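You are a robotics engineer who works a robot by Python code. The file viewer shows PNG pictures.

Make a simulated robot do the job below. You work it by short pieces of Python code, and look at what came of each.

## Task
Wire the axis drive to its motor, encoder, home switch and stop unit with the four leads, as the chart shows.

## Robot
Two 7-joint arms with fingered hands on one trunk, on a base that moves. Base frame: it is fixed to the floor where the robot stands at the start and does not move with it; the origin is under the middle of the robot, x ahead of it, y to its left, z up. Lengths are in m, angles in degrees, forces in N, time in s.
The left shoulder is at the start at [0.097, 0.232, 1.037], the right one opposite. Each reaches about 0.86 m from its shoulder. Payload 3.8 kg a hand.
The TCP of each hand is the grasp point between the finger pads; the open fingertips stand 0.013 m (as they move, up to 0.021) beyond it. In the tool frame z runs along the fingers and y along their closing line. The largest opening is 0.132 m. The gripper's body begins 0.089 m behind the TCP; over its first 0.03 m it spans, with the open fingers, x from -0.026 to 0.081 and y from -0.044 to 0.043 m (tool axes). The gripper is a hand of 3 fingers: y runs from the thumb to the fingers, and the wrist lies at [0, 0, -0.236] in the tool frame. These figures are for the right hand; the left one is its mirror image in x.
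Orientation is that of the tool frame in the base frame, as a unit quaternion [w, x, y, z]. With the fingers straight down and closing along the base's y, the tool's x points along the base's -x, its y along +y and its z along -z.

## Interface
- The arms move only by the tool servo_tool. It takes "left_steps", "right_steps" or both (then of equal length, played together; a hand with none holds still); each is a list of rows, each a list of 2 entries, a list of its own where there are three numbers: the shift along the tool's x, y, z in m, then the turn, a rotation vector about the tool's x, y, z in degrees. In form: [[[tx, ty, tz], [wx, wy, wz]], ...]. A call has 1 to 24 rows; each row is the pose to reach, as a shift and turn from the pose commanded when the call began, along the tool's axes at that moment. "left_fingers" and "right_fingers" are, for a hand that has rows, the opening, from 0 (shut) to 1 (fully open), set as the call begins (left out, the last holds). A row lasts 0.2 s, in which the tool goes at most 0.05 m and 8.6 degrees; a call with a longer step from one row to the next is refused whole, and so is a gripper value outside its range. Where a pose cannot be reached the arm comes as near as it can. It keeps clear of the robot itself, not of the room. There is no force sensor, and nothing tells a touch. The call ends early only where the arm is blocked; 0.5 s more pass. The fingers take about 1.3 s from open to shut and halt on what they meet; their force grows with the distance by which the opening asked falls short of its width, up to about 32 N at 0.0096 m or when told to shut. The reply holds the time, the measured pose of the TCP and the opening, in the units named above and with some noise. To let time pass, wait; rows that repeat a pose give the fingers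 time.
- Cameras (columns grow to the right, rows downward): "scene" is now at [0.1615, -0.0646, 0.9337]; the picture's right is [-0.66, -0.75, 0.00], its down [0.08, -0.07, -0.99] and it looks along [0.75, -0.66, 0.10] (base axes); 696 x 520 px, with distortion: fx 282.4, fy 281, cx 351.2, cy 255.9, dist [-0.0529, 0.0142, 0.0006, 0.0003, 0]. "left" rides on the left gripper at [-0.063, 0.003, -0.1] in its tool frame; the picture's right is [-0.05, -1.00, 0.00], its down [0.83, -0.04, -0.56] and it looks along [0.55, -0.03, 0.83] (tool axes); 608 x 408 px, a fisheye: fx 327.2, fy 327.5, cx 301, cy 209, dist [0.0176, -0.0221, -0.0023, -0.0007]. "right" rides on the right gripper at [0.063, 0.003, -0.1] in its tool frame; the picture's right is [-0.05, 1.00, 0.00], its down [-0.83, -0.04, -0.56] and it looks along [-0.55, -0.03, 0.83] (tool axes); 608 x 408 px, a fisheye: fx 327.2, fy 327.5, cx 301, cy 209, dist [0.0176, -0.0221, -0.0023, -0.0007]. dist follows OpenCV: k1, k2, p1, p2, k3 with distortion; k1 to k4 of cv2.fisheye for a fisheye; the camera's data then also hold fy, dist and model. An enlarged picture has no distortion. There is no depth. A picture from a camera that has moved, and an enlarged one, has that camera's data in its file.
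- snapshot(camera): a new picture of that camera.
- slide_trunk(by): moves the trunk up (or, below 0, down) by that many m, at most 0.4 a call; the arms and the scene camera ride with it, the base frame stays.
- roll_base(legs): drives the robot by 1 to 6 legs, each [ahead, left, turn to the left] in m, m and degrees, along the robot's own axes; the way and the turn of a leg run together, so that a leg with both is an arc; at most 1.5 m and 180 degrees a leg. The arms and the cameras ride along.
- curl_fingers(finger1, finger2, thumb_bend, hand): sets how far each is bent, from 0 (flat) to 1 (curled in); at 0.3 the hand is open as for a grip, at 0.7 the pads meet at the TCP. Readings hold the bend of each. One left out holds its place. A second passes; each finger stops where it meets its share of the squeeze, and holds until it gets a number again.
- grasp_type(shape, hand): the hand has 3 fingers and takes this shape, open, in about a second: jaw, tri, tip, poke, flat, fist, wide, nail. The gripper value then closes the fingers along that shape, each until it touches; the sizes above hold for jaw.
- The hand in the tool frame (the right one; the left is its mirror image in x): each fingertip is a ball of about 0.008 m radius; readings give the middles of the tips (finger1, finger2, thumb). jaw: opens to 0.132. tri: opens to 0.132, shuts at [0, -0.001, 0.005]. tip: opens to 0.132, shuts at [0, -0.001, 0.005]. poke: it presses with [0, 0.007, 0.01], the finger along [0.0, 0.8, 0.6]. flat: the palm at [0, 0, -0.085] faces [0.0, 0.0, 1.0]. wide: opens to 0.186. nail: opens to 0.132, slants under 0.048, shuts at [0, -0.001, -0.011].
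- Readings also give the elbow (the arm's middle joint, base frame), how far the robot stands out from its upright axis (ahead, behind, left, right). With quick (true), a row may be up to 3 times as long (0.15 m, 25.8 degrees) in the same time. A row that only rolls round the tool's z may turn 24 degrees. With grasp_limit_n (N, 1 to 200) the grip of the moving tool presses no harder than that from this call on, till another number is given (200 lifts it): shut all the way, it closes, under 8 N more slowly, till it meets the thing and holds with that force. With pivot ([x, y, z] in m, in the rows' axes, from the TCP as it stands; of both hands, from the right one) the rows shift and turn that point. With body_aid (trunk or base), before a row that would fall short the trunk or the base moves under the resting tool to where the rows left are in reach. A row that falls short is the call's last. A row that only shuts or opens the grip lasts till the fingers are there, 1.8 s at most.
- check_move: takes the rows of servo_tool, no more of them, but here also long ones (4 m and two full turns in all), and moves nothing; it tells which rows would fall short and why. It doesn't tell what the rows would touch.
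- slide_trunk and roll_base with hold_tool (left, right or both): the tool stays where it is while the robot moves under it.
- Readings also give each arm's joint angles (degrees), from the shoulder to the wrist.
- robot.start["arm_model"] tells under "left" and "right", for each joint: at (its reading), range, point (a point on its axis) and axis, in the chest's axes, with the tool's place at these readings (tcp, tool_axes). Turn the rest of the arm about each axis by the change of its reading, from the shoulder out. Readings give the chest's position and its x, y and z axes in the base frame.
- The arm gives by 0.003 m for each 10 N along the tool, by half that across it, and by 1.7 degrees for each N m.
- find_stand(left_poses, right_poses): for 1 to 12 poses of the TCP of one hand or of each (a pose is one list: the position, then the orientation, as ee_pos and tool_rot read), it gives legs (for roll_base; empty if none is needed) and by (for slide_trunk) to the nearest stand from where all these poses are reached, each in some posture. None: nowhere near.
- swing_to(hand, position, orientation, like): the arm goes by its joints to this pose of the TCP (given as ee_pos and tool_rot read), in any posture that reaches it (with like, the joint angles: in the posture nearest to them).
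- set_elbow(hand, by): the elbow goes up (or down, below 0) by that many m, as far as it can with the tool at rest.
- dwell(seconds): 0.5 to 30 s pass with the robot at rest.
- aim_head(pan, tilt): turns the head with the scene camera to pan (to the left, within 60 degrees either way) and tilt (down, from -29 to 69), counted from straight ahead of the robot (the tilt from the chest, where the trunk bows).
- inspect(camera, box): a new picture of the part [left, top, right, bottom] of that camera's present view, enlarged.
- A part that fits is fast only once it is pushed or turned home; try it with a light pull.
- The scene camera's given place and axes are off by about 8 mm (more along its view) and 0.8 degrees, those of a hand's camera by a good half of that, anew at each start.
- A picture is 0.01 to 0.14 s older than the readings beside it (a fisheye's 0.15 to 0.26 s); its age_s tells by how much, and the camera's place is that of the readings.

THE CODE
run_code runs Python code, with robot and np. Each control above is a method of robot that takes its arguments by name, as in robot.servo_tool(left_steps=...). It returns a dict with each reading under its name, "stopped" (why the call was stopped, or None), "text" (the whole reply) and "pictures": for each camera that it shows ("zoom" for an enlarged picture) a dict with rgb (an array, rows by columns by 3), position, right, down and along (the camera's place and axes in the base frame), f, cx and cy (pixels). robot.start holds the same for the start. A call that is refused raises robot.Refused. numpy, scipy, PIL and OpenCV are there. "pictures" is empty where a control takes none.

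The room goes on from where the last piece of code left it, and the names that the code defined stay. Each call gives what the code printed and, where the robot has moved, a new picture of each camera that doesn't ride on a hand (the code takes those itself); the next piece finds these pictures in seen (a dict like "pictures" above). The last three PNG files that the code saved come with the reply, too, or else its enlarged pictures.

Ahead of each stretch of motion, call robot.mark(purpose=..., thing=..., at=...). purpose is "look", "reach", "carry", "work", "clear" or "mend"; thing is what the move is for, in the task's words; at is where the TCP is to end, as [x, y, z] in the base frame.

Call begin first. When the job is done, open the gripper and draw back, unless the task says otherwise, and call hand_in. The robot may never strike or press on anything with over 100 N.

Request:
begin()

```text
The code runs in /workdir/runs/start0.
clock: 0.0
left_ee_pos: [0.4391, -0.0209, 1.054]
left_tool_rot: [0.0, 0.0, 1.0, 0.0]
left_gripper_width: 0.1319
left_shape: jaw
left_bend: [0.3, 0.3, 0.3]
left_fingertips: [[-0.0119, 0.0739, 0.0054], [0.0125, 0.0735, 0.005], [-0.0004, -0.0746, 0.0034]]
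left_joint angles: [137.8, 36.9, -55.7, 85.6, -70.6, 115.2, -2.7]
left_elbow: [0.396, 0.2409, 1.1549]
right_ee_pos: [0.2739, -0.4263, 1.0993]
right_tool_rot: [0.0, 0.0, 1.0, 0.0]
right_gripper_width: 0.1319
right_shape: jaw
right_bend: [0.3, 0.3, 0.3]
right_fingertips: [[0.0122, 0.0732, 0.0051], [-0.0119, 0.0736, 0.0053], [0.0003, -0.0747, 0.0043]]
right_joint angles: [82.6, 145.2, -26.1, 108.7, -41.1, 108.3, 103.8]
right_elbow: [0.0012, -0.4729, 1.2207]
trunk travel left (down, up): [-0.325, 0.157]
robot x, y, heading: [-0.0034, -0.0039, 0.0]
stands out: [0.526, 0.283, 0.312, 0.547]
chest position: [0.0517, 0.0001, 1.0254]
chest axes: [[0.8578, 0.0, -0.514], [0.0, 1.0, 0.0], [0.514, 0.0, 0.8578]]
head pan, tilt: [-41.5, -5.8]
at 0 s; pictures: scene
```

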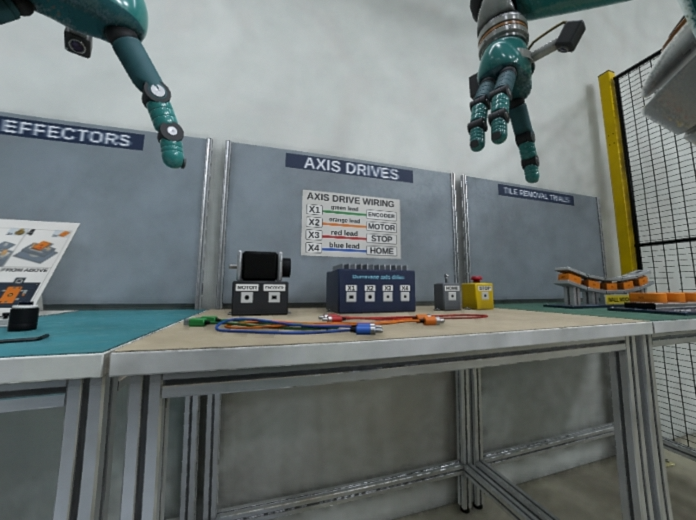

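```python
print(robot.start.keys())
print({k:v for k,v in robot.start.items() if k not in ('pictures','text')})
p=robot.start['pictures']['scene']
print({k:v for k,v in p.items() if k!='rgb'})
from PIL import Image
def sv(r,name,cam=None):
    pics=r['pictures'] if 'pictures' in r else r
    k=cam or list(pics.keys())[0]
    Image.fromarray(pics[k]['rgb']).save(name)
    return pics[k]
a=sv(robot.inspect(camera='scene',box=[290,180,420,270]),'a.png')
b=sv(robot.inspect(camera='scene',box=[170,235,350,350]),'b.png')
c=sv(robot.inspect(camera='scene',box=[310,240,510,350]),'c.png')
print({k:v for k,v in a.items() if k!='rgb'})
```

```text
dict_keys(['stopped', 'text', 'clock', 'left_ee_pos', 'left_tool_rot', 'left_gripper_width', 'left_shape', 'left_bend', 'left_fingertips', 'left_joint angles', 'left_elbow', 'right_ee_pos', 'right_tool_rot', 'right_gripper_width', 'right_shape', 'right_bend', 'right_fingertips', 'right_joint angles', 'right_elbow', 'trunk travel left (down, up)', 'robot x, y, heading', 'stands out', 'chest position', 'chest axes', 'head pan, tilt', 'pictures', 'arm_model'])
{'stopped': None, 'clock': 0.0, 'left_ee_pos': [0.4391, -0.0209, 1.054], 'left_tool_rot': [0.0, 0.0, 1.0, 0.0], 'left_gripper_width': 0.1319, 'left_shape': 'jaw', 'left_bend': [0.3, 0.3, 0.3], 'left_fingertips': [[-0.0119, 0.0739, 0.0054], [0.0125, 0.0735, 0.005], [-0.0004, -0.0746, 0.0034]], 'left_joint angles': [137.8, 36.9, -55.7, 85.6, -70.6, 115.2, -2.7], 'left_elbow': [0.396, 0.2409, 1.1549], 'right_ee_pos': [0.2739, -0.4263, 1.0993], 'right_tool_rot': [0.0, 0.0, 1.0, 0.0], 'right_gripper_width': 0.1319, 'right_shape': 'jaw', 'right_bend': [0.3, 0.3, 0.3], 'right_fingertips': [[0.0122, 0.0732, 0.0051], [-0.0119, 0.0736, 0.0053], [0.0003, -0.0747, 0.0043]], 'right_joint angles':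 [82.6, 145.2, -26.1, 108.7, -41.1, 108.3, 103.8], 'right_elbow': [0.0012, -0.4729, 1.2207], 'trunk travel left (down, up)': [-0.325, 0.157], 'robot x, y, heading': [-0.0034, -0.0039, 0.0], 'stands out': [0.526, 0.283, 0.312, 0.547], 'chest position': [0.0517, 0.0001, 1.0254], 'chest axes': [[0.8578, 0.0, -0.514], [0.0, 1.0, 0.0], [0.514, 0.0, 0.8578]], 'head pan, tilt': [-41.5, -5.8], 'arm_model': {'left': {'at': [137.84, 36.93, -55.7, 85.59, -70.55, 115.16, -2.73], 'range': [[-66.0, 170.0], [-23.0, 147.0], [-147.0, 147.0], [2.0, 144.0], [-164.0, 164.0], [-115.0, 115.0], [-172.0, 172.0]], 'point': [[0.02, 0.1739, 0.0], [0.0337, 0.2324, 0.0339], [0.0948, 0.2437, 0.1081], [0.2305, 0.2429, 0.2908], [0.2324, 0.1623, 0.3495], [0.1958, -0.0206, 0.4278], [0.224, -0.0206, 0.3806]], 'axis': [[0.0, -0.9553, -0.2955], [-0.7413, -0.1983, 0.6412], [-0.6317, -0.1166, -0.7664], [0.7402, -0.3845, -0.5516], [0.1812, 0.9041, -0.3871], [0.857, 0.0479, 0.513], [-0.5136, 0.0, 0.858]], 'slides': [False, False, False, False, False, False, False], 'tcp': [0.3171, -0.0206, 0.225], 'tool_axes': [[-0.858, -0.0002, -0.5136], [-0.0001, 1.0, -0.0001], [0.5136, 0.0, -0.858]]}, 'right': {'at': [82.63, 145.15, -26.05, 108.71, -41.08, 108.25, 103.76], 'range': [[-66.0, 170.0], [-23.0, 147.0], [-147.0, 147.0], [2.0, 144.0], [-164.0, 164.0], [-115.0, 115.0], [-172.0, 172.0]], 'point': [[0.02, -0.1739, 0.0], [0.0402, -0.2377, 0.017], [-0.0188, -0.3083, 0.0468], [-0.1429, -0.4732, 0.1427], [-0.0956, -0.4722, 0.2305], [0.0319, -0.4263, 0.3808], [0.0602, -0.4263, 0.3336]], 'axis': [[0.0, -0.9553, 0.2955], [-0.1283, -0.2931, -0.9474], [-0.61, -0.7299, 0.3084], [-0.6461, 0.6835, 0.3397], [0.6302, 0.2266, 0.7426], [-0.2041, 0.9712, -0.1232], [0.5141, -0.0008, -0.8577]], 'slides': [False, False, False, False, False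, False, False], 'tcp': [0.1534, -0.4265, 0.1781], 'tool_axes': [[-0.8577, -0.0006, -0.5141], [-0.0001, 1.0, -0.001], [0.5141, -0.0008, -0.8577]]}}}
{'position': array([ 0.1615, -0.0646,  0.9337]), 'right': array([-0.6626, -0.749 ,  0.    ]), 'down': array([ 0.0758, -0.067 , -0.9949]), 'along': array([ 0.7451, -0.6592,  0.1012]), 'f': 282.4, 'cx': 351.2, 'cy': 255.9, 'fy': 281.0, 'dist': array([-0.0529,  0.0142,  0.0006,  0.0003,  0.    ]), 'model': 'radial', 'age_s': 0.079}
{'position': array([ 0.1615, -0.0646,  0.9337]), 'right': array([-0.6626, -0.749 ,  0.    ]), 'down': array([ 0.0758, -0.067 , -0.9949]), 'along': array([ 0.7451, -0.6592,  0.1012]), 'f': 1501.7, 'cx': 327.6, 'cy': 425.2, 'age_s': 0.079}
at 0 s; pictures: a.png, b.png, c.png
```

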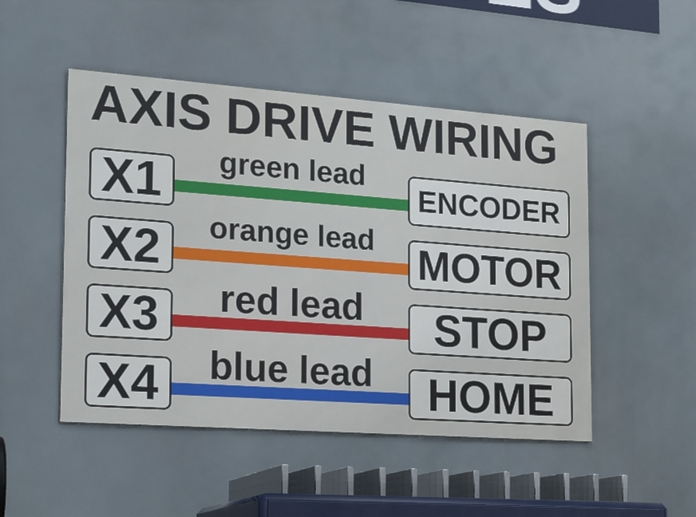

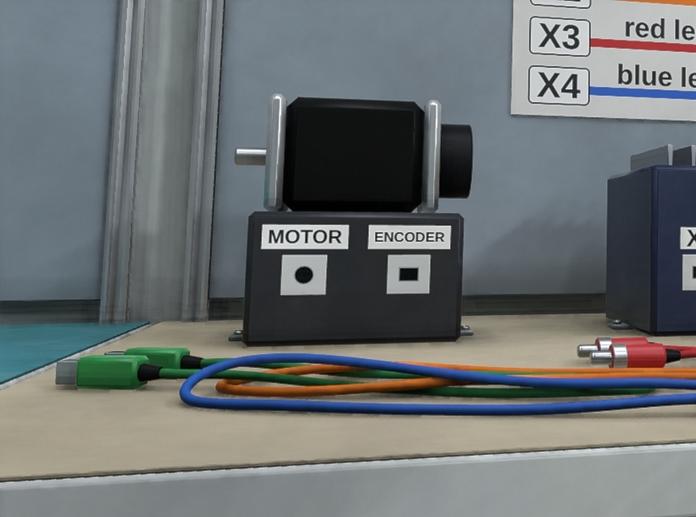

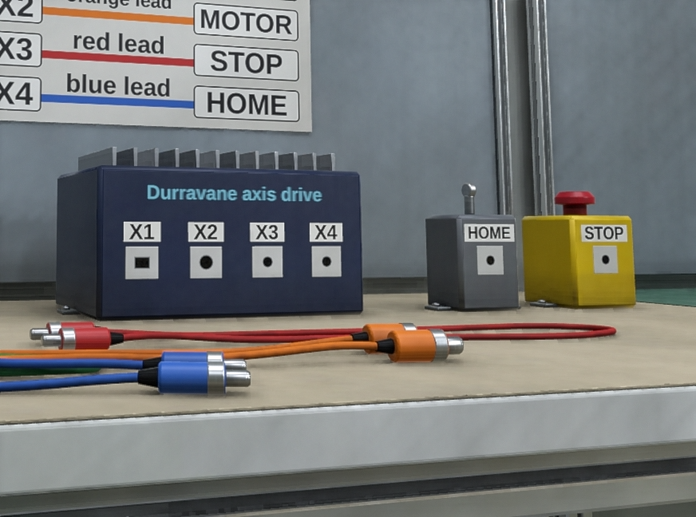

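```python
L0=sv(robot.snapshot(camera='left'),'a.png')
R0=sv(robot.snapshot(camera='right'),'b.png')
S0=sv(robot.snapshot(camera='scene'),'c.png')
for p in (L0,R0,S0): print({k:v for k,v in p.items() if k!='rgb'})
```

```text
{'position': array([ 0.5021, -0.0184,  1.1553]), 'right': array([ 0.0551, -0.9984,  0.0011]), 'down': array([-0.8301, -0.0452,  0.5557]), 'along': array([-0.5548, -0.0315, -0.8314]), 'f': 327.2, 'cx': 301.0, 'cy': 209.0, 'fy': 327.5, 'dist': array([ 0.0176, -0.0221, -0.0023, -0.0007]), 'model': 'fisheye', 'age_s': 0.194}
{'position': array([ 0.211 , -0.424 ,  1.1998]), 'right': array([ 0.0499,  0.9988, -0.0013]), 'down': array([ 0.8306, -0.0409,  0.5554]), 'along': array([ 0.5547, -0.0287, -0.8316]), 'f': 327.2, 'cx': 301.0, 'cy': 209.0, 'fy': 327.5, 'dist': array([ 0.0176, -0.0221, -0.0023, -0.0007]), 'model': 'fisheye', 'age_s': 0.189}
{'position': array([ 0.1615, -0.0646,  0.9337]), 'right': array([-0.6626, -0.749 ,  0.    ]), 'down': array([ 0.0758, -0.067 , -0.9949]), 'along': array([ 0.7451, -0.6592,  0.1012]), 'f': 282.4, 'cx': 351.2, 'cy': 255.9, 'fy': 281.0, 'dist': array([-0.0529,  0.0142,  0.0006,  0.0003,  0.    ]), 'model': 'radial', 'age_s': 0.079}
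at 0 s; pictures: a.png, b.png, c.png
```

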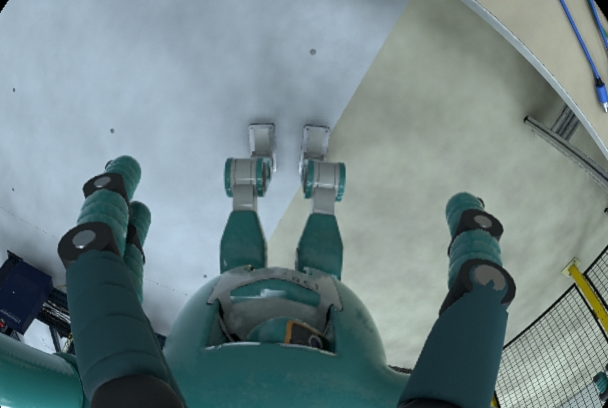

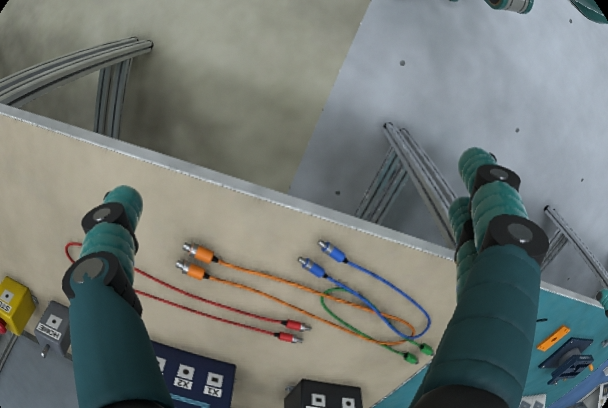

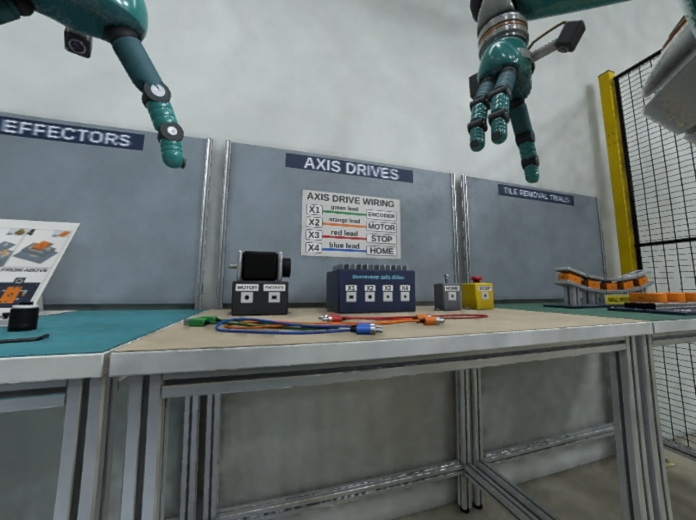

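```python
import cv2
from scipy.spatial.transform import Rotation as Rot
def ray(p,u,v):
    m=p.get('model')
    fx=p['f']; fy=p.get('fy',fx)
    K=np.array([[fx,0,p['cx']],[0,fy,p['cy']],[0,0,1.]])
    pt=np.array([[[u,v]]],float)
    if m=='fisheye': x,y=cv2.fisheye.undistortPoints(pt,K,np.array(p['dist']))[0,0]
    elif m=='radial': x,y=cv2.undistortPoints(pt,K,np.array(p['dist']))[0,0]
    else: x,y=(u-p['cx'])/fx,(v-p['cy'])/fy
    d=x*np.array(p['right'])+y*np.array(p['down'])+np.array(p['along'])
    return np.array(p['position']),d/np.linalg.norm(d)
def proj(p,X):
    X=np.atleast_2d(X)-np.array(p['position'])
    c=np.stack([X@p['right'],X@p['down'],X@p['along']],1)
    fx=p['f']; fy=p.get('fy',fx)
    K=np.array([[fx,0,p['cx']],[0,fy,p['cy']],[0,0,1.]])
    m=p.get('model')
    if m=='fisheye': return cv2.fisheye.projectPoints(c[None],np.zeros(3),np.zeros(3),K,np.array(p['dist']))[0][0]
    if m=='radial': return cv2.projectPoints(c,np.zeros(3),np.zeros(3),K,np.array(p['dist']))[0][:,0]
    return np.stack([c[:,0]/c[:,2]*fx+p['cx'],c[:,1]/c[:,2]*fy+p['cy']],1)
def tri(*obs):
    A=np.zeros((3,3));b=np.zeros(3);rs=[]
    for p,u,v in obs:
        o,d=ray(p,u,v);M=np.eye(3)-np.outer(d,d);A+=M;b+=M@o;rs.append((o,M))
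    X=np.linalg.solve(A,b)
    return X,[float(np.linalg.norm(M@(X-o))) for o,M in rs]
def onz(p,u,v,z):
    o,d=ray(p,u,v);return o+d*(z-o[2])/d[2]
np.set_printoptions(precision=4,suppress=True)
R1=sv(robot.inspect(camera='right',box=[270,220,460,380]),'a.png')
R2=sv(robot.inspect(camera='right',box=[130,220,330,400]),'b.png')
R3=sv(robot.inspect(camera='right',box=[0,220,160,380]),'c.png')
for p in (R1,R2,R3): print({k:v for k,v in p.items() if k!='rgb'},p['rgb'].shape)
```

```text
{'position': array([ 0.211 , -0.424 ,  1.1998]), 'right': array([ 0.0499,  0.9988, -0.0013]), 'down': array([ 0.8306, -0.0409,  0.5554]), 'along': array([ 0.5547, -0.0287, -0.8316]), 'f': 879.1, 'cx': 91.7, 'cy': 11.8, 'age_s': 0.189} (608, 608, 3)
{'position': array([ 0.211 , -0.424 ,  1.1998]), 'right': array([ 0.0499,  0.9988, -0.0013]), 'down': array([ 0.8306, -0.0409,  0.5554]), 'along': array([ 0.5547, -0.0287, -0.8316]), 'f': 797.7, 'cx': 528.0, 'cy': -4.3, 'age_s': 0.189} (608, 608, 3)
{'position': array([ 0.211 , -0.424 ,  1.1998]), 'right': array([ 0.0499,  0.9988, -0.0013]), 'down': array([ 0.8306, -0.0409,  0.5554]), 'along': array([ 0.5547, -0.0287, -0.8316]), 'f': 533.5, 'cx': 852.3, 'cy': 52.4, 'age_s': 0.189} (608, 608, 3)
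at 0 s; pictures: a.png, b.png, c.png
```

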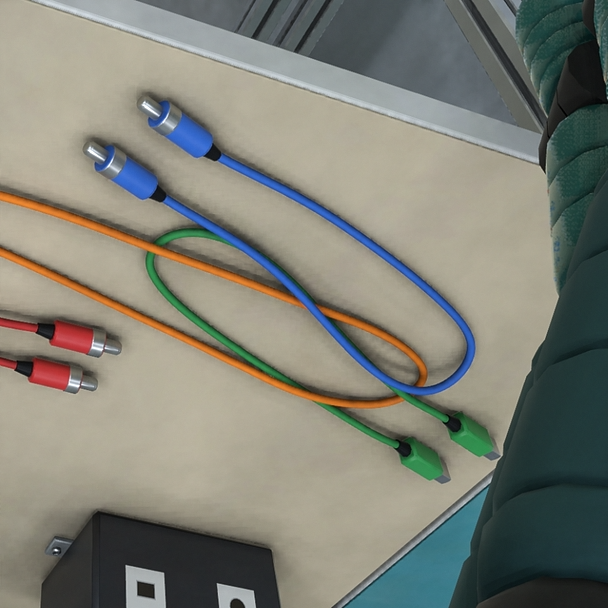

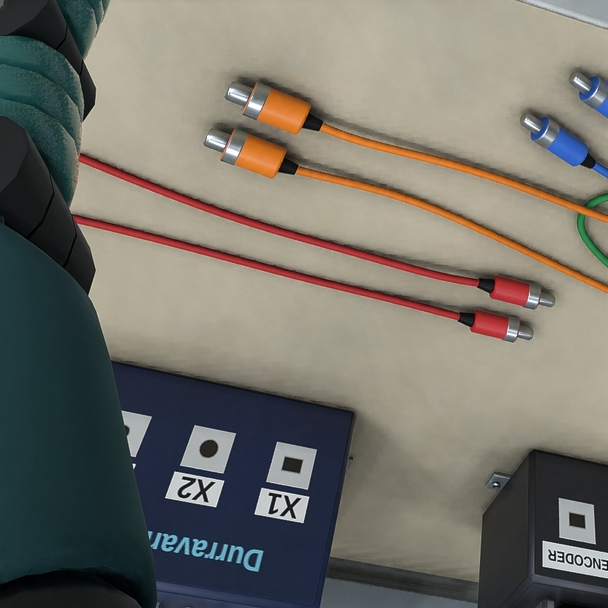

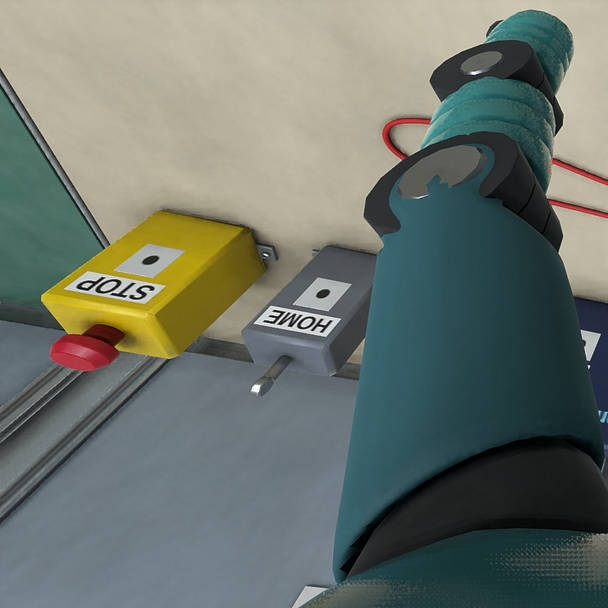

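```python
Sb,Sc=b,c
for n,o in dict(X1=[(Sc,142,262),(R2,292,465)],X2=[(Sc,206,262),(R2,208,448)],ENC=[(Sb,409,274),(R2,577,521)],HOME=[(Sc,490,260),(R3,323,293)],STOP=[(Sc,605,259),(R3,150,260)],
   drvBL=[(Sc,101,318),(R2,354,411)],motBR=[(Sb,461,340),(R2,532,451)],bluetip=[(Sc,249,378),(R1,143,100)],ortip=[(Sc,462,345),(R2,228,92)],grtip=[(Sb,56,373),(R1,499,456)]).items():
    print(n,*tri(*o))
```

```text
X1 [ 0.8082 -0.6308  0.9009] [0.0064397219314731285, 0.006439721931472596]
X2 [ 0.7845 -0.6868  0.8997] [0.006136245478522124, 0.006136245478522187]
ENC [ 0.8992 -0.4245  0.9031] [0.007168441023232185, 0.007168441023232267]
HOME [ 0.6632 -0.9651  0.8963] [0.005597095423884415, 0.005597095423884592]
STOP [ 0.6071 -1.0968  0.8949] [0.0054898700342162704, 0.005489870034216234]
drvBL [ 0.823  -0.5964  0.8536] [0.006588753506858399, 0.006588753506858233]
motBR [ 0.8853 -0.4596  0.8547] [0.00843588363111185, 0.008435883631111833]
bluetip [ 0.4858 -0.4152  0.8607] [0.004719612779824193, 0.004719612779824489]
ortip [ 0.4867 -0.6069  0.8602] [0.005999401396843833, 0.005999401396843907]
grtip [ 0.8045 -0.1821  0.8641] [0.00831528523069117, 0.00831528523069113]
at 0 s; pictures: none, as the robot has not moved
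```

```python
def zoom(cam,u,v,w,name=None,h=None):
    if h is None: h=w*520/696 if cam=='scene' else w
    r=robot.inspect(camera=cam,box=[int(round(u-w/2)),int(round(v-h/2)),int(round(u+w/2)),int(round(v+h/2))])
    p=list(r['pictures'].values())[0]
    if name: Image.fromarray(p['rgb']).save(name)
    return p
def mont(ims,name,cols=2):
    ims=[i['rgb'] if isinstance(i,dict) else i for i in ims]
    H=max(i.shape[0] for i in ims);W=max(i.shape[1] for i in ims)
    rows=(len(ims)+cols-1)//cols
    M=np.zeros((H*rows,W*cols,3),np.uint8)
    for k,i in enumerate(ims):
        M[k//cols*H:k//cols*H+i.shape[0],k%cols*W:k%cols*W+i.shape[1]]=i
    Image.fromarray(M).save(name)
Rb=zoom('right',322,259,64);Ro=zoom('right',197,260,64);Rr=zoom('right',295,333,56);Rg=zoom('right',416,353,56)
mont([Rb,Ro,Rr,Rg],'a.png')
Sb2=zoom('scene',368,329,56);So2=zoom('scene',430,320,56);Sr2=zoom('scene',334,318,56);Sg2=zoom('scene',202,321,56)
mont([Sb2,So2,Sr2,Sg2],'b.png')
Sx=zoom('scene',360,296,48);Sx2=zoom('scene',396,296,48);Sm=zoom('scene',260,296,56);Sh=zoom('scene',468,295,56)
mont([Sx,Sx2,Sm,Sh],'c.png')
```

```text
at 0 s; pictures: a.png, b.png, c.png
```

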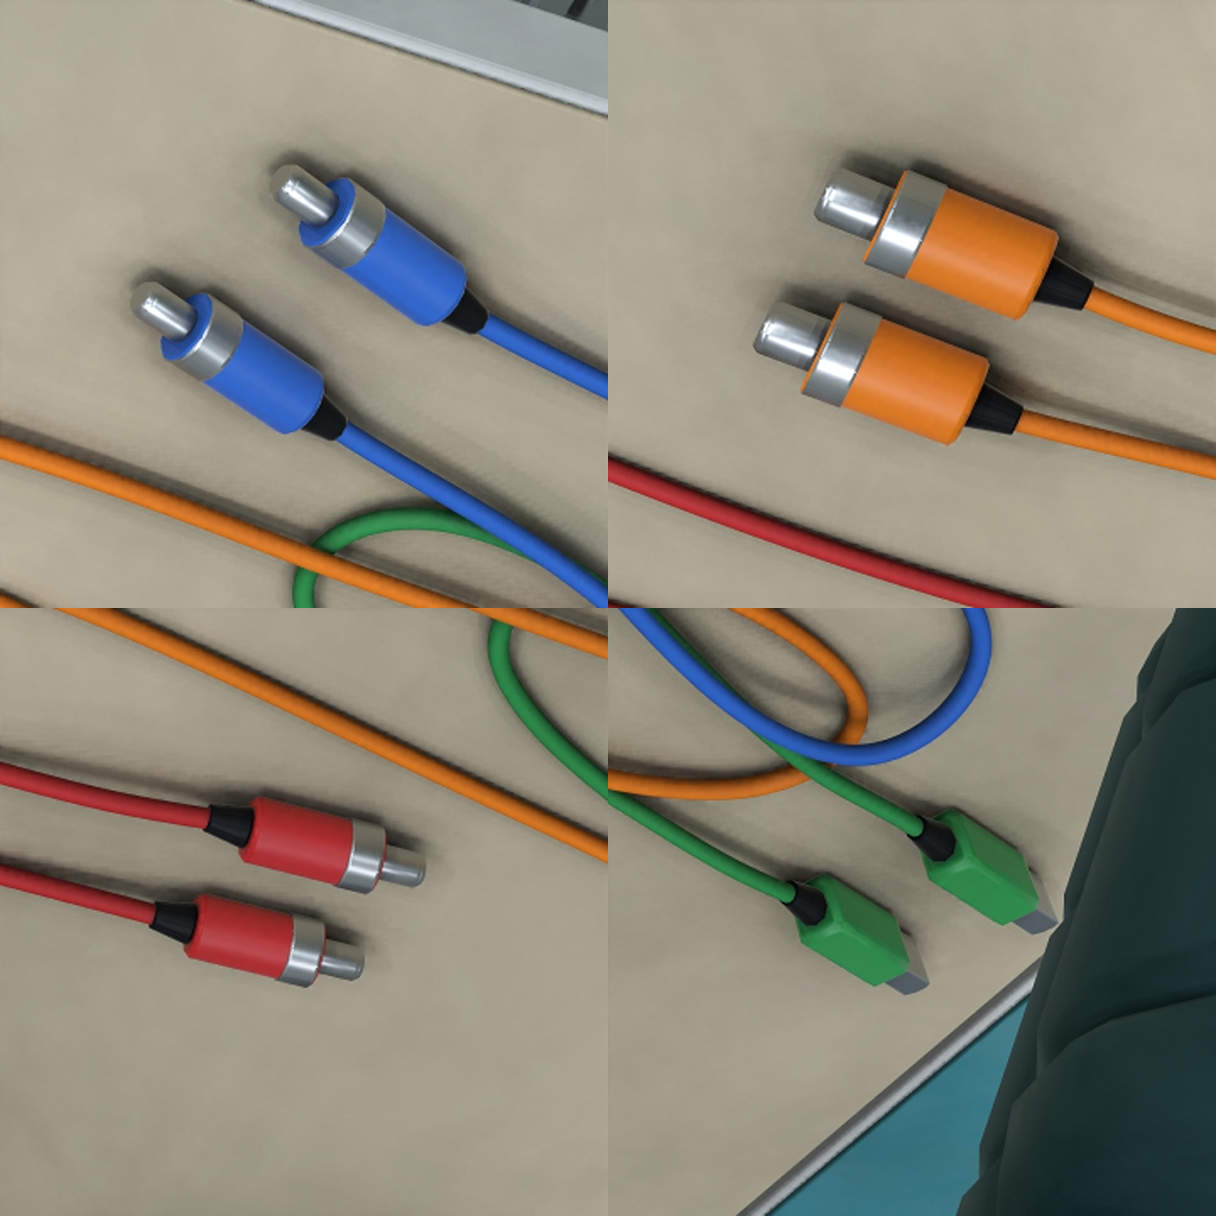

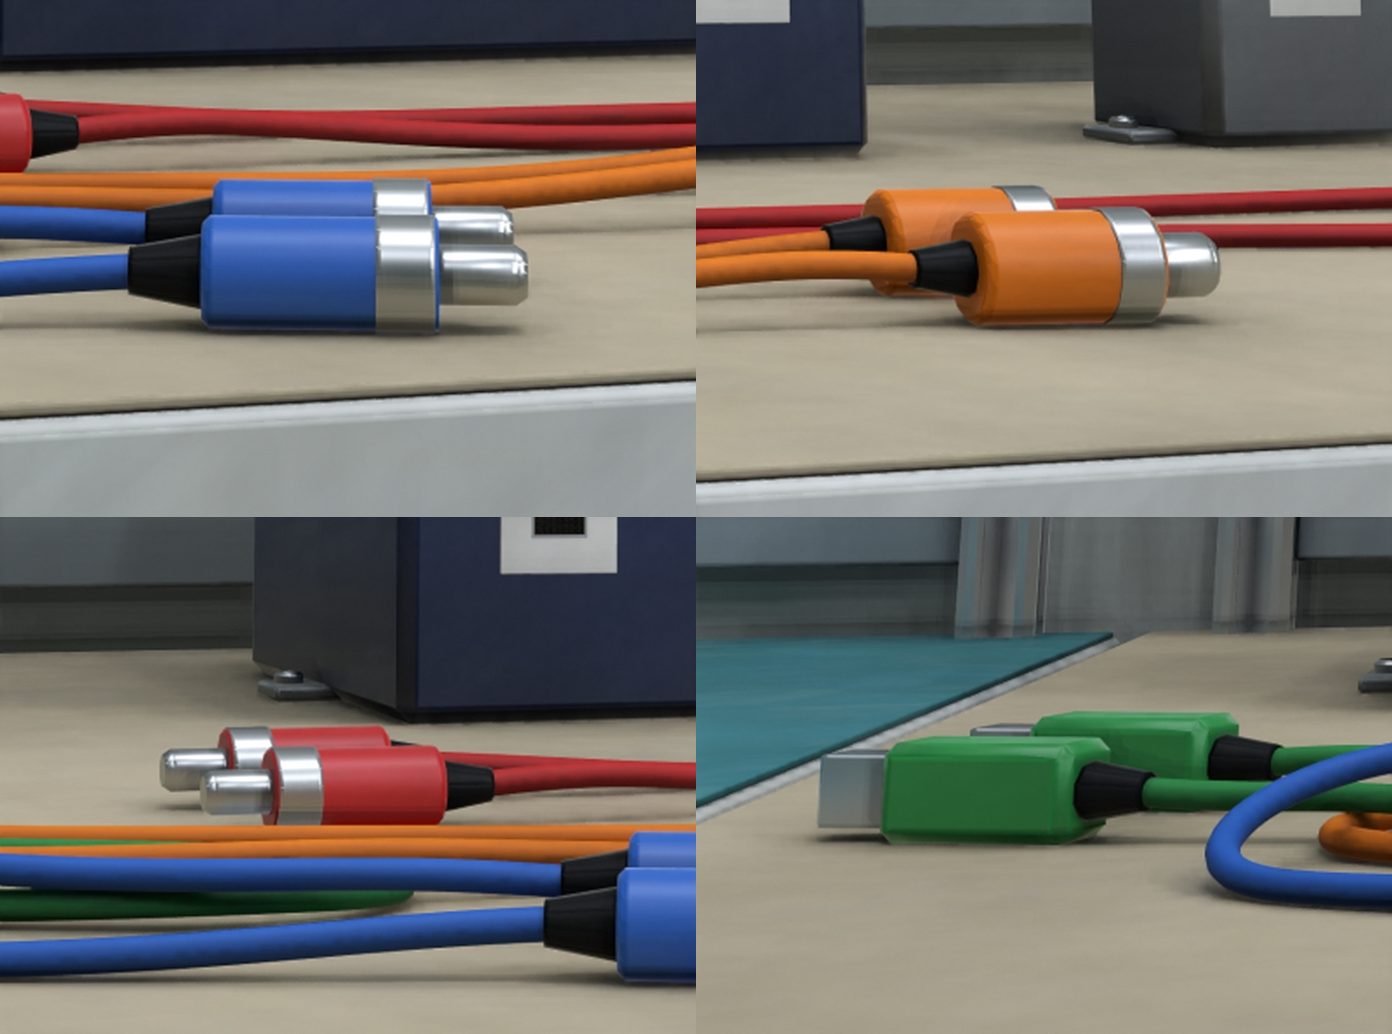

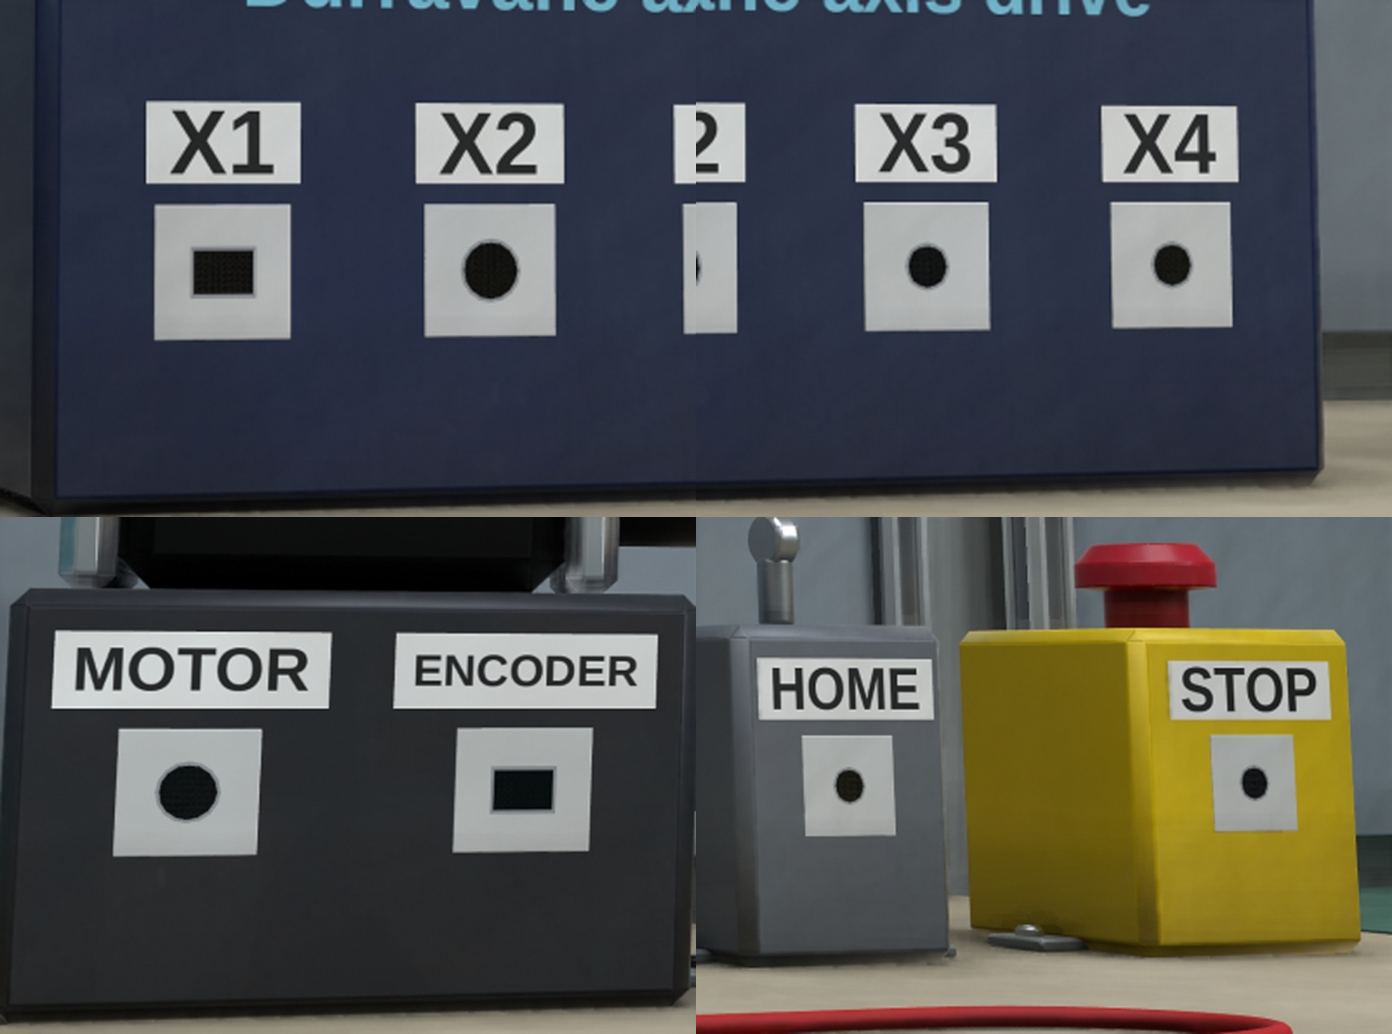

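```python
H1=zoom('scene',510,100,230,'a.png');H2=zoom('scene',140,100,220,'b.png')
H3=zoom('left',110,240,220);H4=zoom('left',470,270,220)
mont([H3,H4],'c.png')
for n,p in dict(Sb2=Sb2,So2=So2,Sr2=Sr2,Sg2=Sg2,Rb=Rb,Ro=Ro,Rr=Rr,Rg=Rg,Sx=Sx,Sx2=Sx2,Sm=Sm,Sh=Sh).items(): print(n,p['f'],p['cx'],p['cy'],p['rgb'].shape)
zt=0.853
def d2(p,a,b,z): return np.linalg.norm(onz(p,*a,z)-onz(p,*b,z))
print('blue body',d2(Rb,(326,211),(446,298),zt+.0075),'nose',d2(Rb,(326,211),(283,180),zt+.0075),'dia',d2(Rb,(387,208),(345,268),zt+.0075))
print('orange body',d2(Ro,(886-608,217),(1040-608,275),zt+.01),'nose',d2(Ro,(886-608,217),(822-608,192),zt+.01),'dia',d2(Ro,(946-608,187),(906-608,277),zt+.01))
print('red body',d2(Rr,(245,826-608),(381,859-608),zt+.0075),'nose',d2(Rr,(381,859-608),(424,869-608),zt+.0075))
```

```text
Sb2 3422.5 142.8 -635.8 (517, 696, 3)
So2 3394.9 -606.9 -522.5 (517, 696, 3)
Sr2 3429.4 558.1 -502.6 (517, 696, 3)
Sg2 3334.1 2142.1 -527.9 (517, 696, 3)
Rb 2268.1 153.8 -50.8 (608, 608, 3)
Ro 2268.1 1068.4 -74.7 (608, 608, 3)
Rr 2268.1 348.9 -606.2 (608, 608, 3)
Rg 2268.1 -605.6 -831.1 (608, 608, 3)
Sx 4026.9 222.0 -317.4 (517, 696, 3)
Sx2 4007.7 -290.3 -315.9 (517, 696, 3)
Sm 3408.6 1458.1 -232.0 (517, 696, 3)
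Sh 3394.9 -1071.6 -219.7 (517, 696, 3)
blue body 0.033769721357288715 nose 0.011620295573130872 dia 0.017209026069976603
orange body 0.03162047591367381 nose 0.012867069297515413 dia 0.02635921494367086
red body 0.03475334333050407 nose 0.011112193930651555
at 0 s; pictures: a.png, b.png, c.png
```

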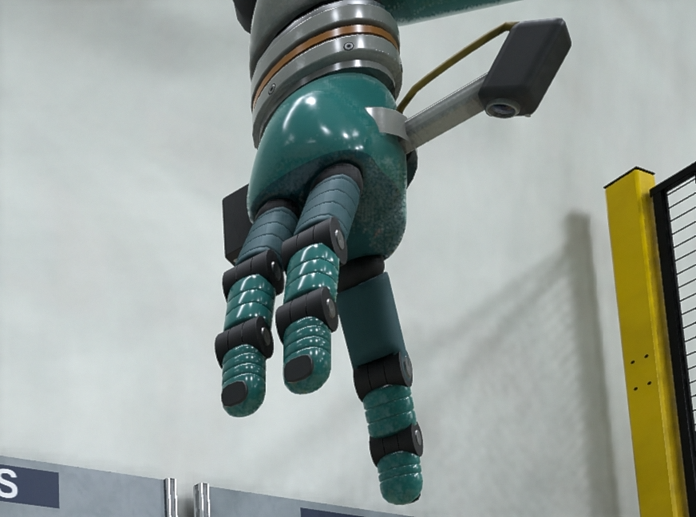

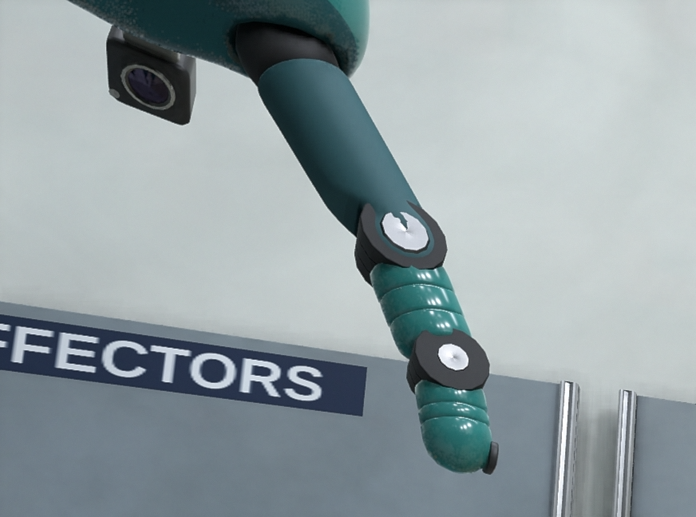

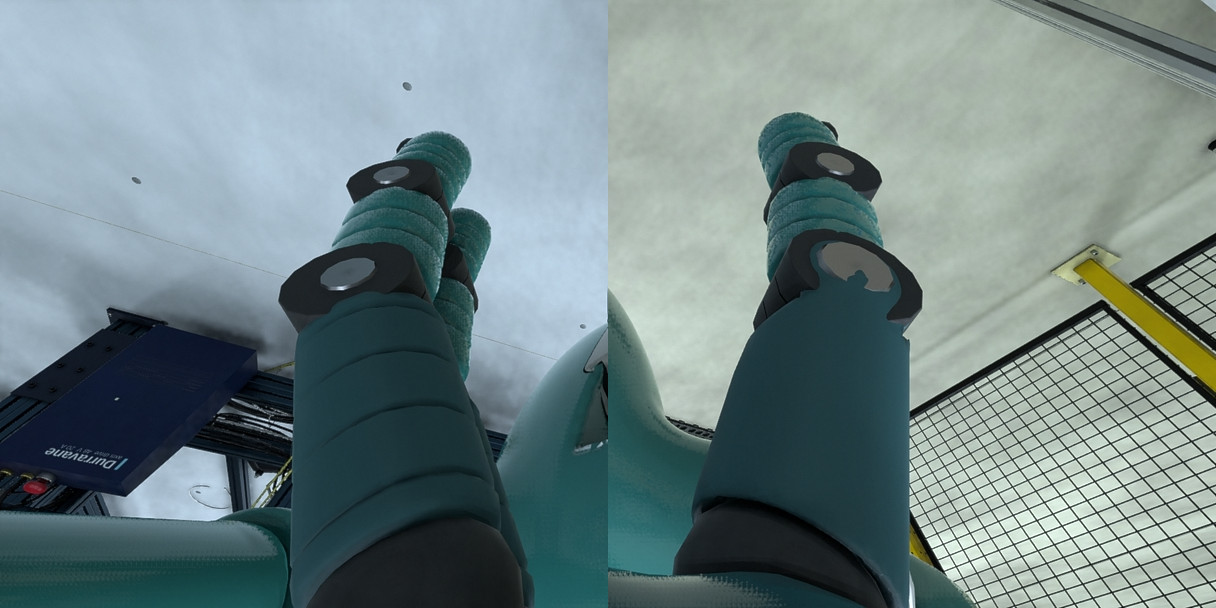

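```python
zt=0.853
# bench front top edge in right cam (outer edge of alu strip vs top)
e=[onz(R1,*q,zt) for q in [(40,8),(300,88),(535,160)]]+[onz(R0,*q,zt) for q in [(10,117),(100,143),(200,174)]]
e=np.array(e);print(e)
k=np.polyfit(e[:,1],e[:,0],1);print('edge heading',-np.degrees(np.arctan(k[0])))
hd=-23.4
U=np.array([np.cos(np.radians(hd)),np.sin(np.radians(hd)),0]);V=np.array([-U[1],U[0],0]);Z=np.array([0,0,1.])
def uv(X): X=np.asarray(X);return np.stack([X@U,X@V,X[...,2]],-1)
def xy(u,v,z): return u*U+v*V+z*Z
print(uv(e))
pl={'b1':(Rb,(326,211),(446,298),.008),'b2':(Rb,(186,325),(305,408),.008),
'o1':(Ro,(886-608,217),(1040-608,275),.011),'o2':(Ro,(822-608,347),(972-608,402),.011),
'r1':(Rr,(381,859-608),(245,826-608),.008),'r2':(Rr,(320,955-608),(192,922-608),.008),
'g1':(Rg,(1020-608,898-608),(942-608,840-608),.009),'g2':(Rg,(893-608,960-608),(815-608,905-608),.008)}
for n,(p,f,r_,h) in pl.items():
    F=uv(onz(p,*f,zt+h));B=uv(onz(p,*r_,zt+h));d=F-B
    print(n,F,B,'len %.4f ang %.1f'%(np.linalg.norm(d),np.degrees(np.arctan2(d[1],d[0]))))
for n,q in dict(X1=(Sc,142,262),X2=(Sc,206,262),X3=(Sc,267,261),X4=(Sc,326,261),HOME=(Sc,490,260),STOP=(Sc,605,259),MOT=(Sb,304,275),ENC=(Sb,409,274)).items():
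    o,d=ray(*q);print(n,uv(o+d*(0.993-o@U)/(d@U)))
# cable lengths
def clen(p,pts): P=np.array([onz(p,*q,zt+.003) for q in pts]);return np.linalg.norm(np.diff(P,axis=0),axis=1).sum()
print('blue',clen(R1,[(218,157),(300,203),(400,267),(455,318),(471,350),(455,380),(415,389),(370,368),(320,315),(260,258),(162,197)]))
print('green',clen(R1,[(448,421),(400,392),(340,335),(260,256),(200,233),(160,240),(150,265),(185,315),(280,378),(398,446)]))
print('orange',clen(R0,[(220,261),(280,280),(340,301),(400,320),(412,333),(395,342),(340,326),(280,299),(208,276)]))
print('red',clen(R0,[(282,322),(210,303),(135,269),(80,244),(68,250),(80,266),(135,291),(210,315),(275,335)]))
cam=Image.fromarray(L0['rgb']);
Lz=zoom('left',290,270,300,'a.png')
Rz=zoom('right',520,40,170,'b.png')
```

```text
[[ 0.439  -0.4603  0.853 ]
 [ 0.4935 -0.3335  0.853 ]
 [ 0.549  -0.2042  0.853 ]
 [ 0.2604 -0.8522  0.853 ]
 [ 0.3281 -0.6883  0.853 ]
 [ 0.3846 -0.5574  0.853 ]]
edge heading -24.321659807211788
[[ 0.5857 -0.2481  0.853 ]
 [ 0.5854 -0.1101  0.853 ]
 [ 0.585   0.0306  0.853 ]
 [ 0.5774 -0.6787  0.853 ]
 [ 0.5745 -0.5014  0.853 ]
 [ 0.5743 -0.3588  0.853 ]]
b1 [ 0.6197 -0.1734  0.861 ] [ 0.6321 -0.1421  0.861 ] len 0.0337 ang -111.7
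b2 [ 0.6573 -0.1882  0.861 ] [ 0.6703 -0.1567  0.861 ] len 0.0341 ang -112.5
o1 [ 0.6904 -0.3472  0.864 ] [ 0.6948 -0.316   0.864 ] len 0.0315 ang -98.1
o2 [ 0.7299 -0.3535  0.864 ] [ 0.7348 -0.322   0.864 ] len 0.0319 ang -98.8
r1 [ 0.8033 -0.1322  0.861 ] [ 0.8029 -0.1669  0.861 ] len 0.0347 ang 89.4
r2 [ 0.8447 -0.1326  0.861 ] [ 0.843  -0.1668  0.861 ] len 0.0342 ang 87.3
g1 [0.8151 0.1542 0.862 ] [0.7992 0.1194 0.862 ] len 0.0383 ang 65.5
g2 [0.8547 0.1408 0.861 ] [0.8387 0.106  0.861 ] len 0.0383 ang 65.2
X1 [ 0.993  -0.2631  0.8965]
X2 [ 0.993  -0.3239  0.8957]
X3 [ 0.993  -0.3844  0.8958]
X4 [ 0.993  -0.4455  0.895 ]
HOME [ 0.993  -0.6295  0.8936]
STOP [ 0.993  -0.7728  0.8928]
MOT [0.993  0.0355 0.898 ]
ENC [ 0.993  -0.0371  0.8977]
blue 0.5498983794186585
green 0.5712659945253575
orange 0.8037636055918411
red 0.8222941939189758
Traceback (most recent call last):
  File "code7", line 27, in <module>
    Lz=zoom('left',290,270,300,'a.png')
  File "code5", line 3, in zoom
    r=robot.inspect(camera=cam,box=[int(round(u-w/2)),int(round(v-h/2)),int(round(u+w/2)),int(round(v+h/2))])
Refused: 420 is not a number from 0 to 408
at 0 s; pictures: none, as the robot has not moved
```

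```python
from scipy.optimize import least_squares
AM=robot.start['arm_model']
def fk(hand,q):
    m=AM[hand];R=np.eye(3);t=np.zeros(3);pts=[]
    for i in range(7):
        a=np.array(m['axis'][i]);a=a/np.linalg.norm(a);p=np.array(m['point'][i])
        pts.append(R@p+t)
        Ri=Rot.from_rotvec(a*np.radians(q[i]-m['at'][i])).as_matrix()
        t=R@(p-Ri@p)+t;R=R@Ri
    return R@np.array(m['tcp'])+t,R@np.array(m['tool_axes']).T,np.array(pts)
st=robot.start
Cp0=np.array(st['chest position']);Cr0=np.array(st['chest axes']).T
for h in('left','right'):
    p,R,pts=fk(h,st[h+'_joint angles']);print(Cp0+Cr0@p,Cr0@R,Cp0+pts@Cr0.T)
def toolR(hand,az,tilt):
    # az: nose azimuth in base frame (deg); tilt: wrist leans back toward the cable
    n=np.array([np.cos(np.radians(az)),np.sin(np.radians(az)),0]);t=np.radians(tilt)
    z=np.sin(t)*n-np.cos(t)*Z; f=np.cos(t)*n+np.sin(t)*Z
    x=-f if hand=='right' else f
    return np.stack([x,np.cross(z,x),z],1)
def quat(R): q=Rot.from_matrix(R).as_quat();return [float(q[3]),float(q[0]),float(q[1]),float(q[2])]
def qR(q): return Rot.from_quat([q[1],q[2],q[3],q[0]]).as_matrix()
def chest_at(u,v):
    Rz=Rot.from_euler('z',hd,degrees=True).as_matrix()
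    return xy(u,v,0)+Rz@(Cp0-np.array([-0.0034,-0.0039,0])*0),Rz@Cr0
def ik(hand,P,R,ch,q0,w=0.002):
    rg=np.array(AM[hand]['range']);Cp,Cr=ch
    def res(q):
        p,Rr,_=fk(hand,q)
        return np.r_[(Cp+Cr@p-P)*10,Rot.from_matrix(R.T@Cr@Rr).as_rotvec()*2,w*np.radians(q-q0)]
    s=least_squares(res,np.clip(q0,rg[:,0]+3.1,rg[:,1]-3.1),bounds=(rg[:,0]+3,rg[:,1]-3))
    r=res(s.x);return s.x,np.linalg.norm(r[:3])/10,np.degrees(np.linalg.norm(r[3:6])/2),Cp+Cr@fk(hand,s.x)[2][3]
qn={'left':np.array([110,60,-45,70,-60,95,-100.]),'right':np.array([110,60,-45,70,-60,95,100.])}
def tst(hand,ru,rv,u,v,z,az,q0=None):
    q,e,a,el=ik(hand,xy(u,v,z),toolR(hand,hd+az,5),chest_at(ru,rv),np.array(qn[hand] if q0 is None else q0))
    print(hand,(ru,rv),(u,v,z,az),np.round(q),'err %.4f %.1f'%(e,a),uv(el));return q
for ru in(0.30,0.33):
  tst('right',ru,-.22,.843,-.155,.865,88);tst('right',ru,-.22,.843,-.155,.96,88);tst('right',ru,-.22,.972,-.384,.9,0);tst('right',ru,-.55,.972,-.773,.9,0)
  tst('left',ru,-.55,.63,-.15,.865,-112);tst('left',ru,-.55,.63,-.15,.96,-112);tst('left',ru,-.55,.972,-.445,.9,0);tst('left',ru,-.55,.972,-.63,.9,0);tst('left',ru,-.55,.73,-.33,.865,-98)
  tst('left',ru,0,.972,.035,.9,0);tst('right',ru,0,.845,.12,.865,65);tst('right',ru,0,.972,-.037,.9,0)
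```

```text
[ 0.4394 -0.0204  1.0551] [[-1.     -0.0006 -0.0004]
 [-0.0006  1.      0.0011]
 [ 0.0004  0.001  -1.    ]] [[ 0.0689  0.174   1.0151]
 [ 0.098   0.2325  1.0371]
 [ 0.1886  0.2438  1.0693]
 [ 0.399   0.2429  1.1561]
 [ 0.4308  0.1622  1.2055]
 [ 0.4396 -0.0207  1.2914]
 [ 0.4396 -0.0206  1.2364]]
[ 0.2745 -0.4268  1.0992] [[-1.      0.0016 -0.0014]
 [ 0.0016  1.     -0.0015]
 [ 0.0014 -0.0016 -1.    ]] [[ 0.0689 -0.1738  1.0151]
 [ 0.0949 -0.2376  1.0193]
 [ 0.0596 -0.3081  1.0753]
 [ 0.0023 -0.4729  1.2214]
 [ 0.0881 -0.472   1.2723]
 [ 0.2748 -0.4264  1.3356]
 [ 0.2747 -0.4264  1.2805]]
right (0.3, -0.22) (0.843, -0.155, 0.865, 88) [122.  30. -67.  75. -88.  94.  74.] err 0.0000 0.0 [ 0.7219 -0.4453  1.0532]
right (0.3, -0.22) (0.843, -0.155, 0.96, 88) [131.  30. -63.  68. -83. 102.  72.] err 0.0000 0.0 [ 0.7137 -0.4303  1.1057]
right (0.3, -0.22) (0.972, -0.384, 0.9, 0) [121.  49. -67.  60. -92.  98. 129.] err 0.0000 0.0 [ 0.7068 -0.5447  1.074 ]
right (0.3, -0.55) (0.972, -0.773, 0.9, 0) [119.  55. -66.  62. -92.  98. 124.] err 0.0000 0.0 [ 0.694  -0.911   1.0713]
left (0.3, -0.55) (0.63, -0.15, 0.865, -112) [ 92. 129. -63. 131. -64.  76.   4.] err 0.0000 0.0 [ 0.3656 -0.0211  1.1581]
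left (0.3, -0.55) (0.63, -0.15, 0.96, -112) [ 97. 129. -50. 123. -54.  94.   5.] err 0.0000 0.0 [ 0.3617 -0.0219  1.1591]
left (0.3, -0.55) (0.972, -0.445, 0.9, 0) [ 165.   43. -144.  104.  -93.   31. -169.] err 0.0430 31.6 [ 0.6373 -0.2851  1.2551]
left (0.3, -0.55) (0.972, -0.63, 0.9, 0) [ 146.   31. -107.   82.  -90.   59. -169.] err 0.0474 30.5 [ 0.6922 -0.3472  1.1694]
left (0.3, -0.55) (0.73, -0.33, 0.865, -98) [105.  86. -59. 124. -75.  90.  57.] err 0.0000 0.0 [ 0.5826 -0.0525  1.0733]
left (0.3, 0) (0.972, 0.035, 0.9, 0) [ 156.   41. -126.   97.  -90.   46. -169.] err 0.0438 31.0 [0.6641 0.2557 1.2214]
right (0.3, 0) (0.845, 0.12, 0.865, 65) [126.  21. -70.  65. -89.  92.  97.] err 0.0000 0.0 [ 0.7149 -0.1693  1.0618]
right (0.3, 0) (0.972, -0.037, 0.9, 0) [128.  30. -71.  45. -91.  96. 133.] err 0.0000 0.0 [ 0.7183 -0.217   1.0836]
right (0.33, -0.22) (0.843, -0.155, 0.865, 88) [121.  32. -66.  83. -88.  95.  80.] err 0.0000 0.0 [ 0.7521 -0.4564  1.0504]
right (0.33, -0.22) (0.843, -0.155, 0.96, 88) [130.  32. -62.  77. -81. 102.  78.] err 0.0000 0.0 [ 0.7449 -0.4429  1.1031]
right (0.33, -0.22) (0.972, -0.384, 0.9, 0) [119.  53. -65.  72. -92.  99. 135.] err 0.0000 0.0 [ 0.7281 -0.5716  1.0691]
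right (0.33, -0.55) (0.972, -0.773, 0.9, 0) [116.  60. -63.  73. -92.  99. 130.] err 0.0000 0.0 [ 0.7115 -0.9378  1.0665]
left (0.33, -0.55) (0.63, -0.15, 0.865, -112) [ 92. 135. -65. 136. -62.  74.   2.] err 0.0000 0.0 [ 0.3642 -0.032   1.1698]
left (0.33, -0.55) (0.63, -0.15, 0.96, -112) [ 96. 136. -51. 128. -51.  91.   2.] err 0.0000 0.0 [ 0.3558 -0.0345  1.1708]
left (0.33, -0.55) (0.972, -0.445, 0.9, 0) [ 167.   44. -144.  108.  -91.   32. -169.] err 0.0407 29.4 [ 0.6584 -0.2807  1.2643]
left (0.33, -0.55) (0.972, -0.63, 0.9, 0) [ 144.   32. -101.   85.  -90.   66. -169.] err 0.0436 27.4 [ 0.7259 -0.3395  1.1624]
left (0.33, -0.55) (0.73, -0.33, 0.865, -98) [104.  89. -58. 131. -74.  88.  61.] err 0.0000 0.0 [ 0.5976 -0.0438  1.0792]
left (0.33, 0) (0.972, 0.035, 0.9, 0) [ 153.   45. -117.  100.  -90.   55. -169.] err 0.0415 28.3 [0.6992 0.2744 1.2099]
right (0.33, 0) (0.845, 0.12, 0.865, 65) [125.  23. -69.  74. -89.  93. 103.] err 0.0000 0.0 [ 0.7473 -0.1813  1.0598]
right (0.33, 0) (0.972, -0.037, 0.9, 0) [125.  36. -69.  60. -91.  97. 142.] err 0.0000 0.0 [ 0.7488 -0.2498  1.0795]
at 0 s; pictures: none, as the robot has not moved
```

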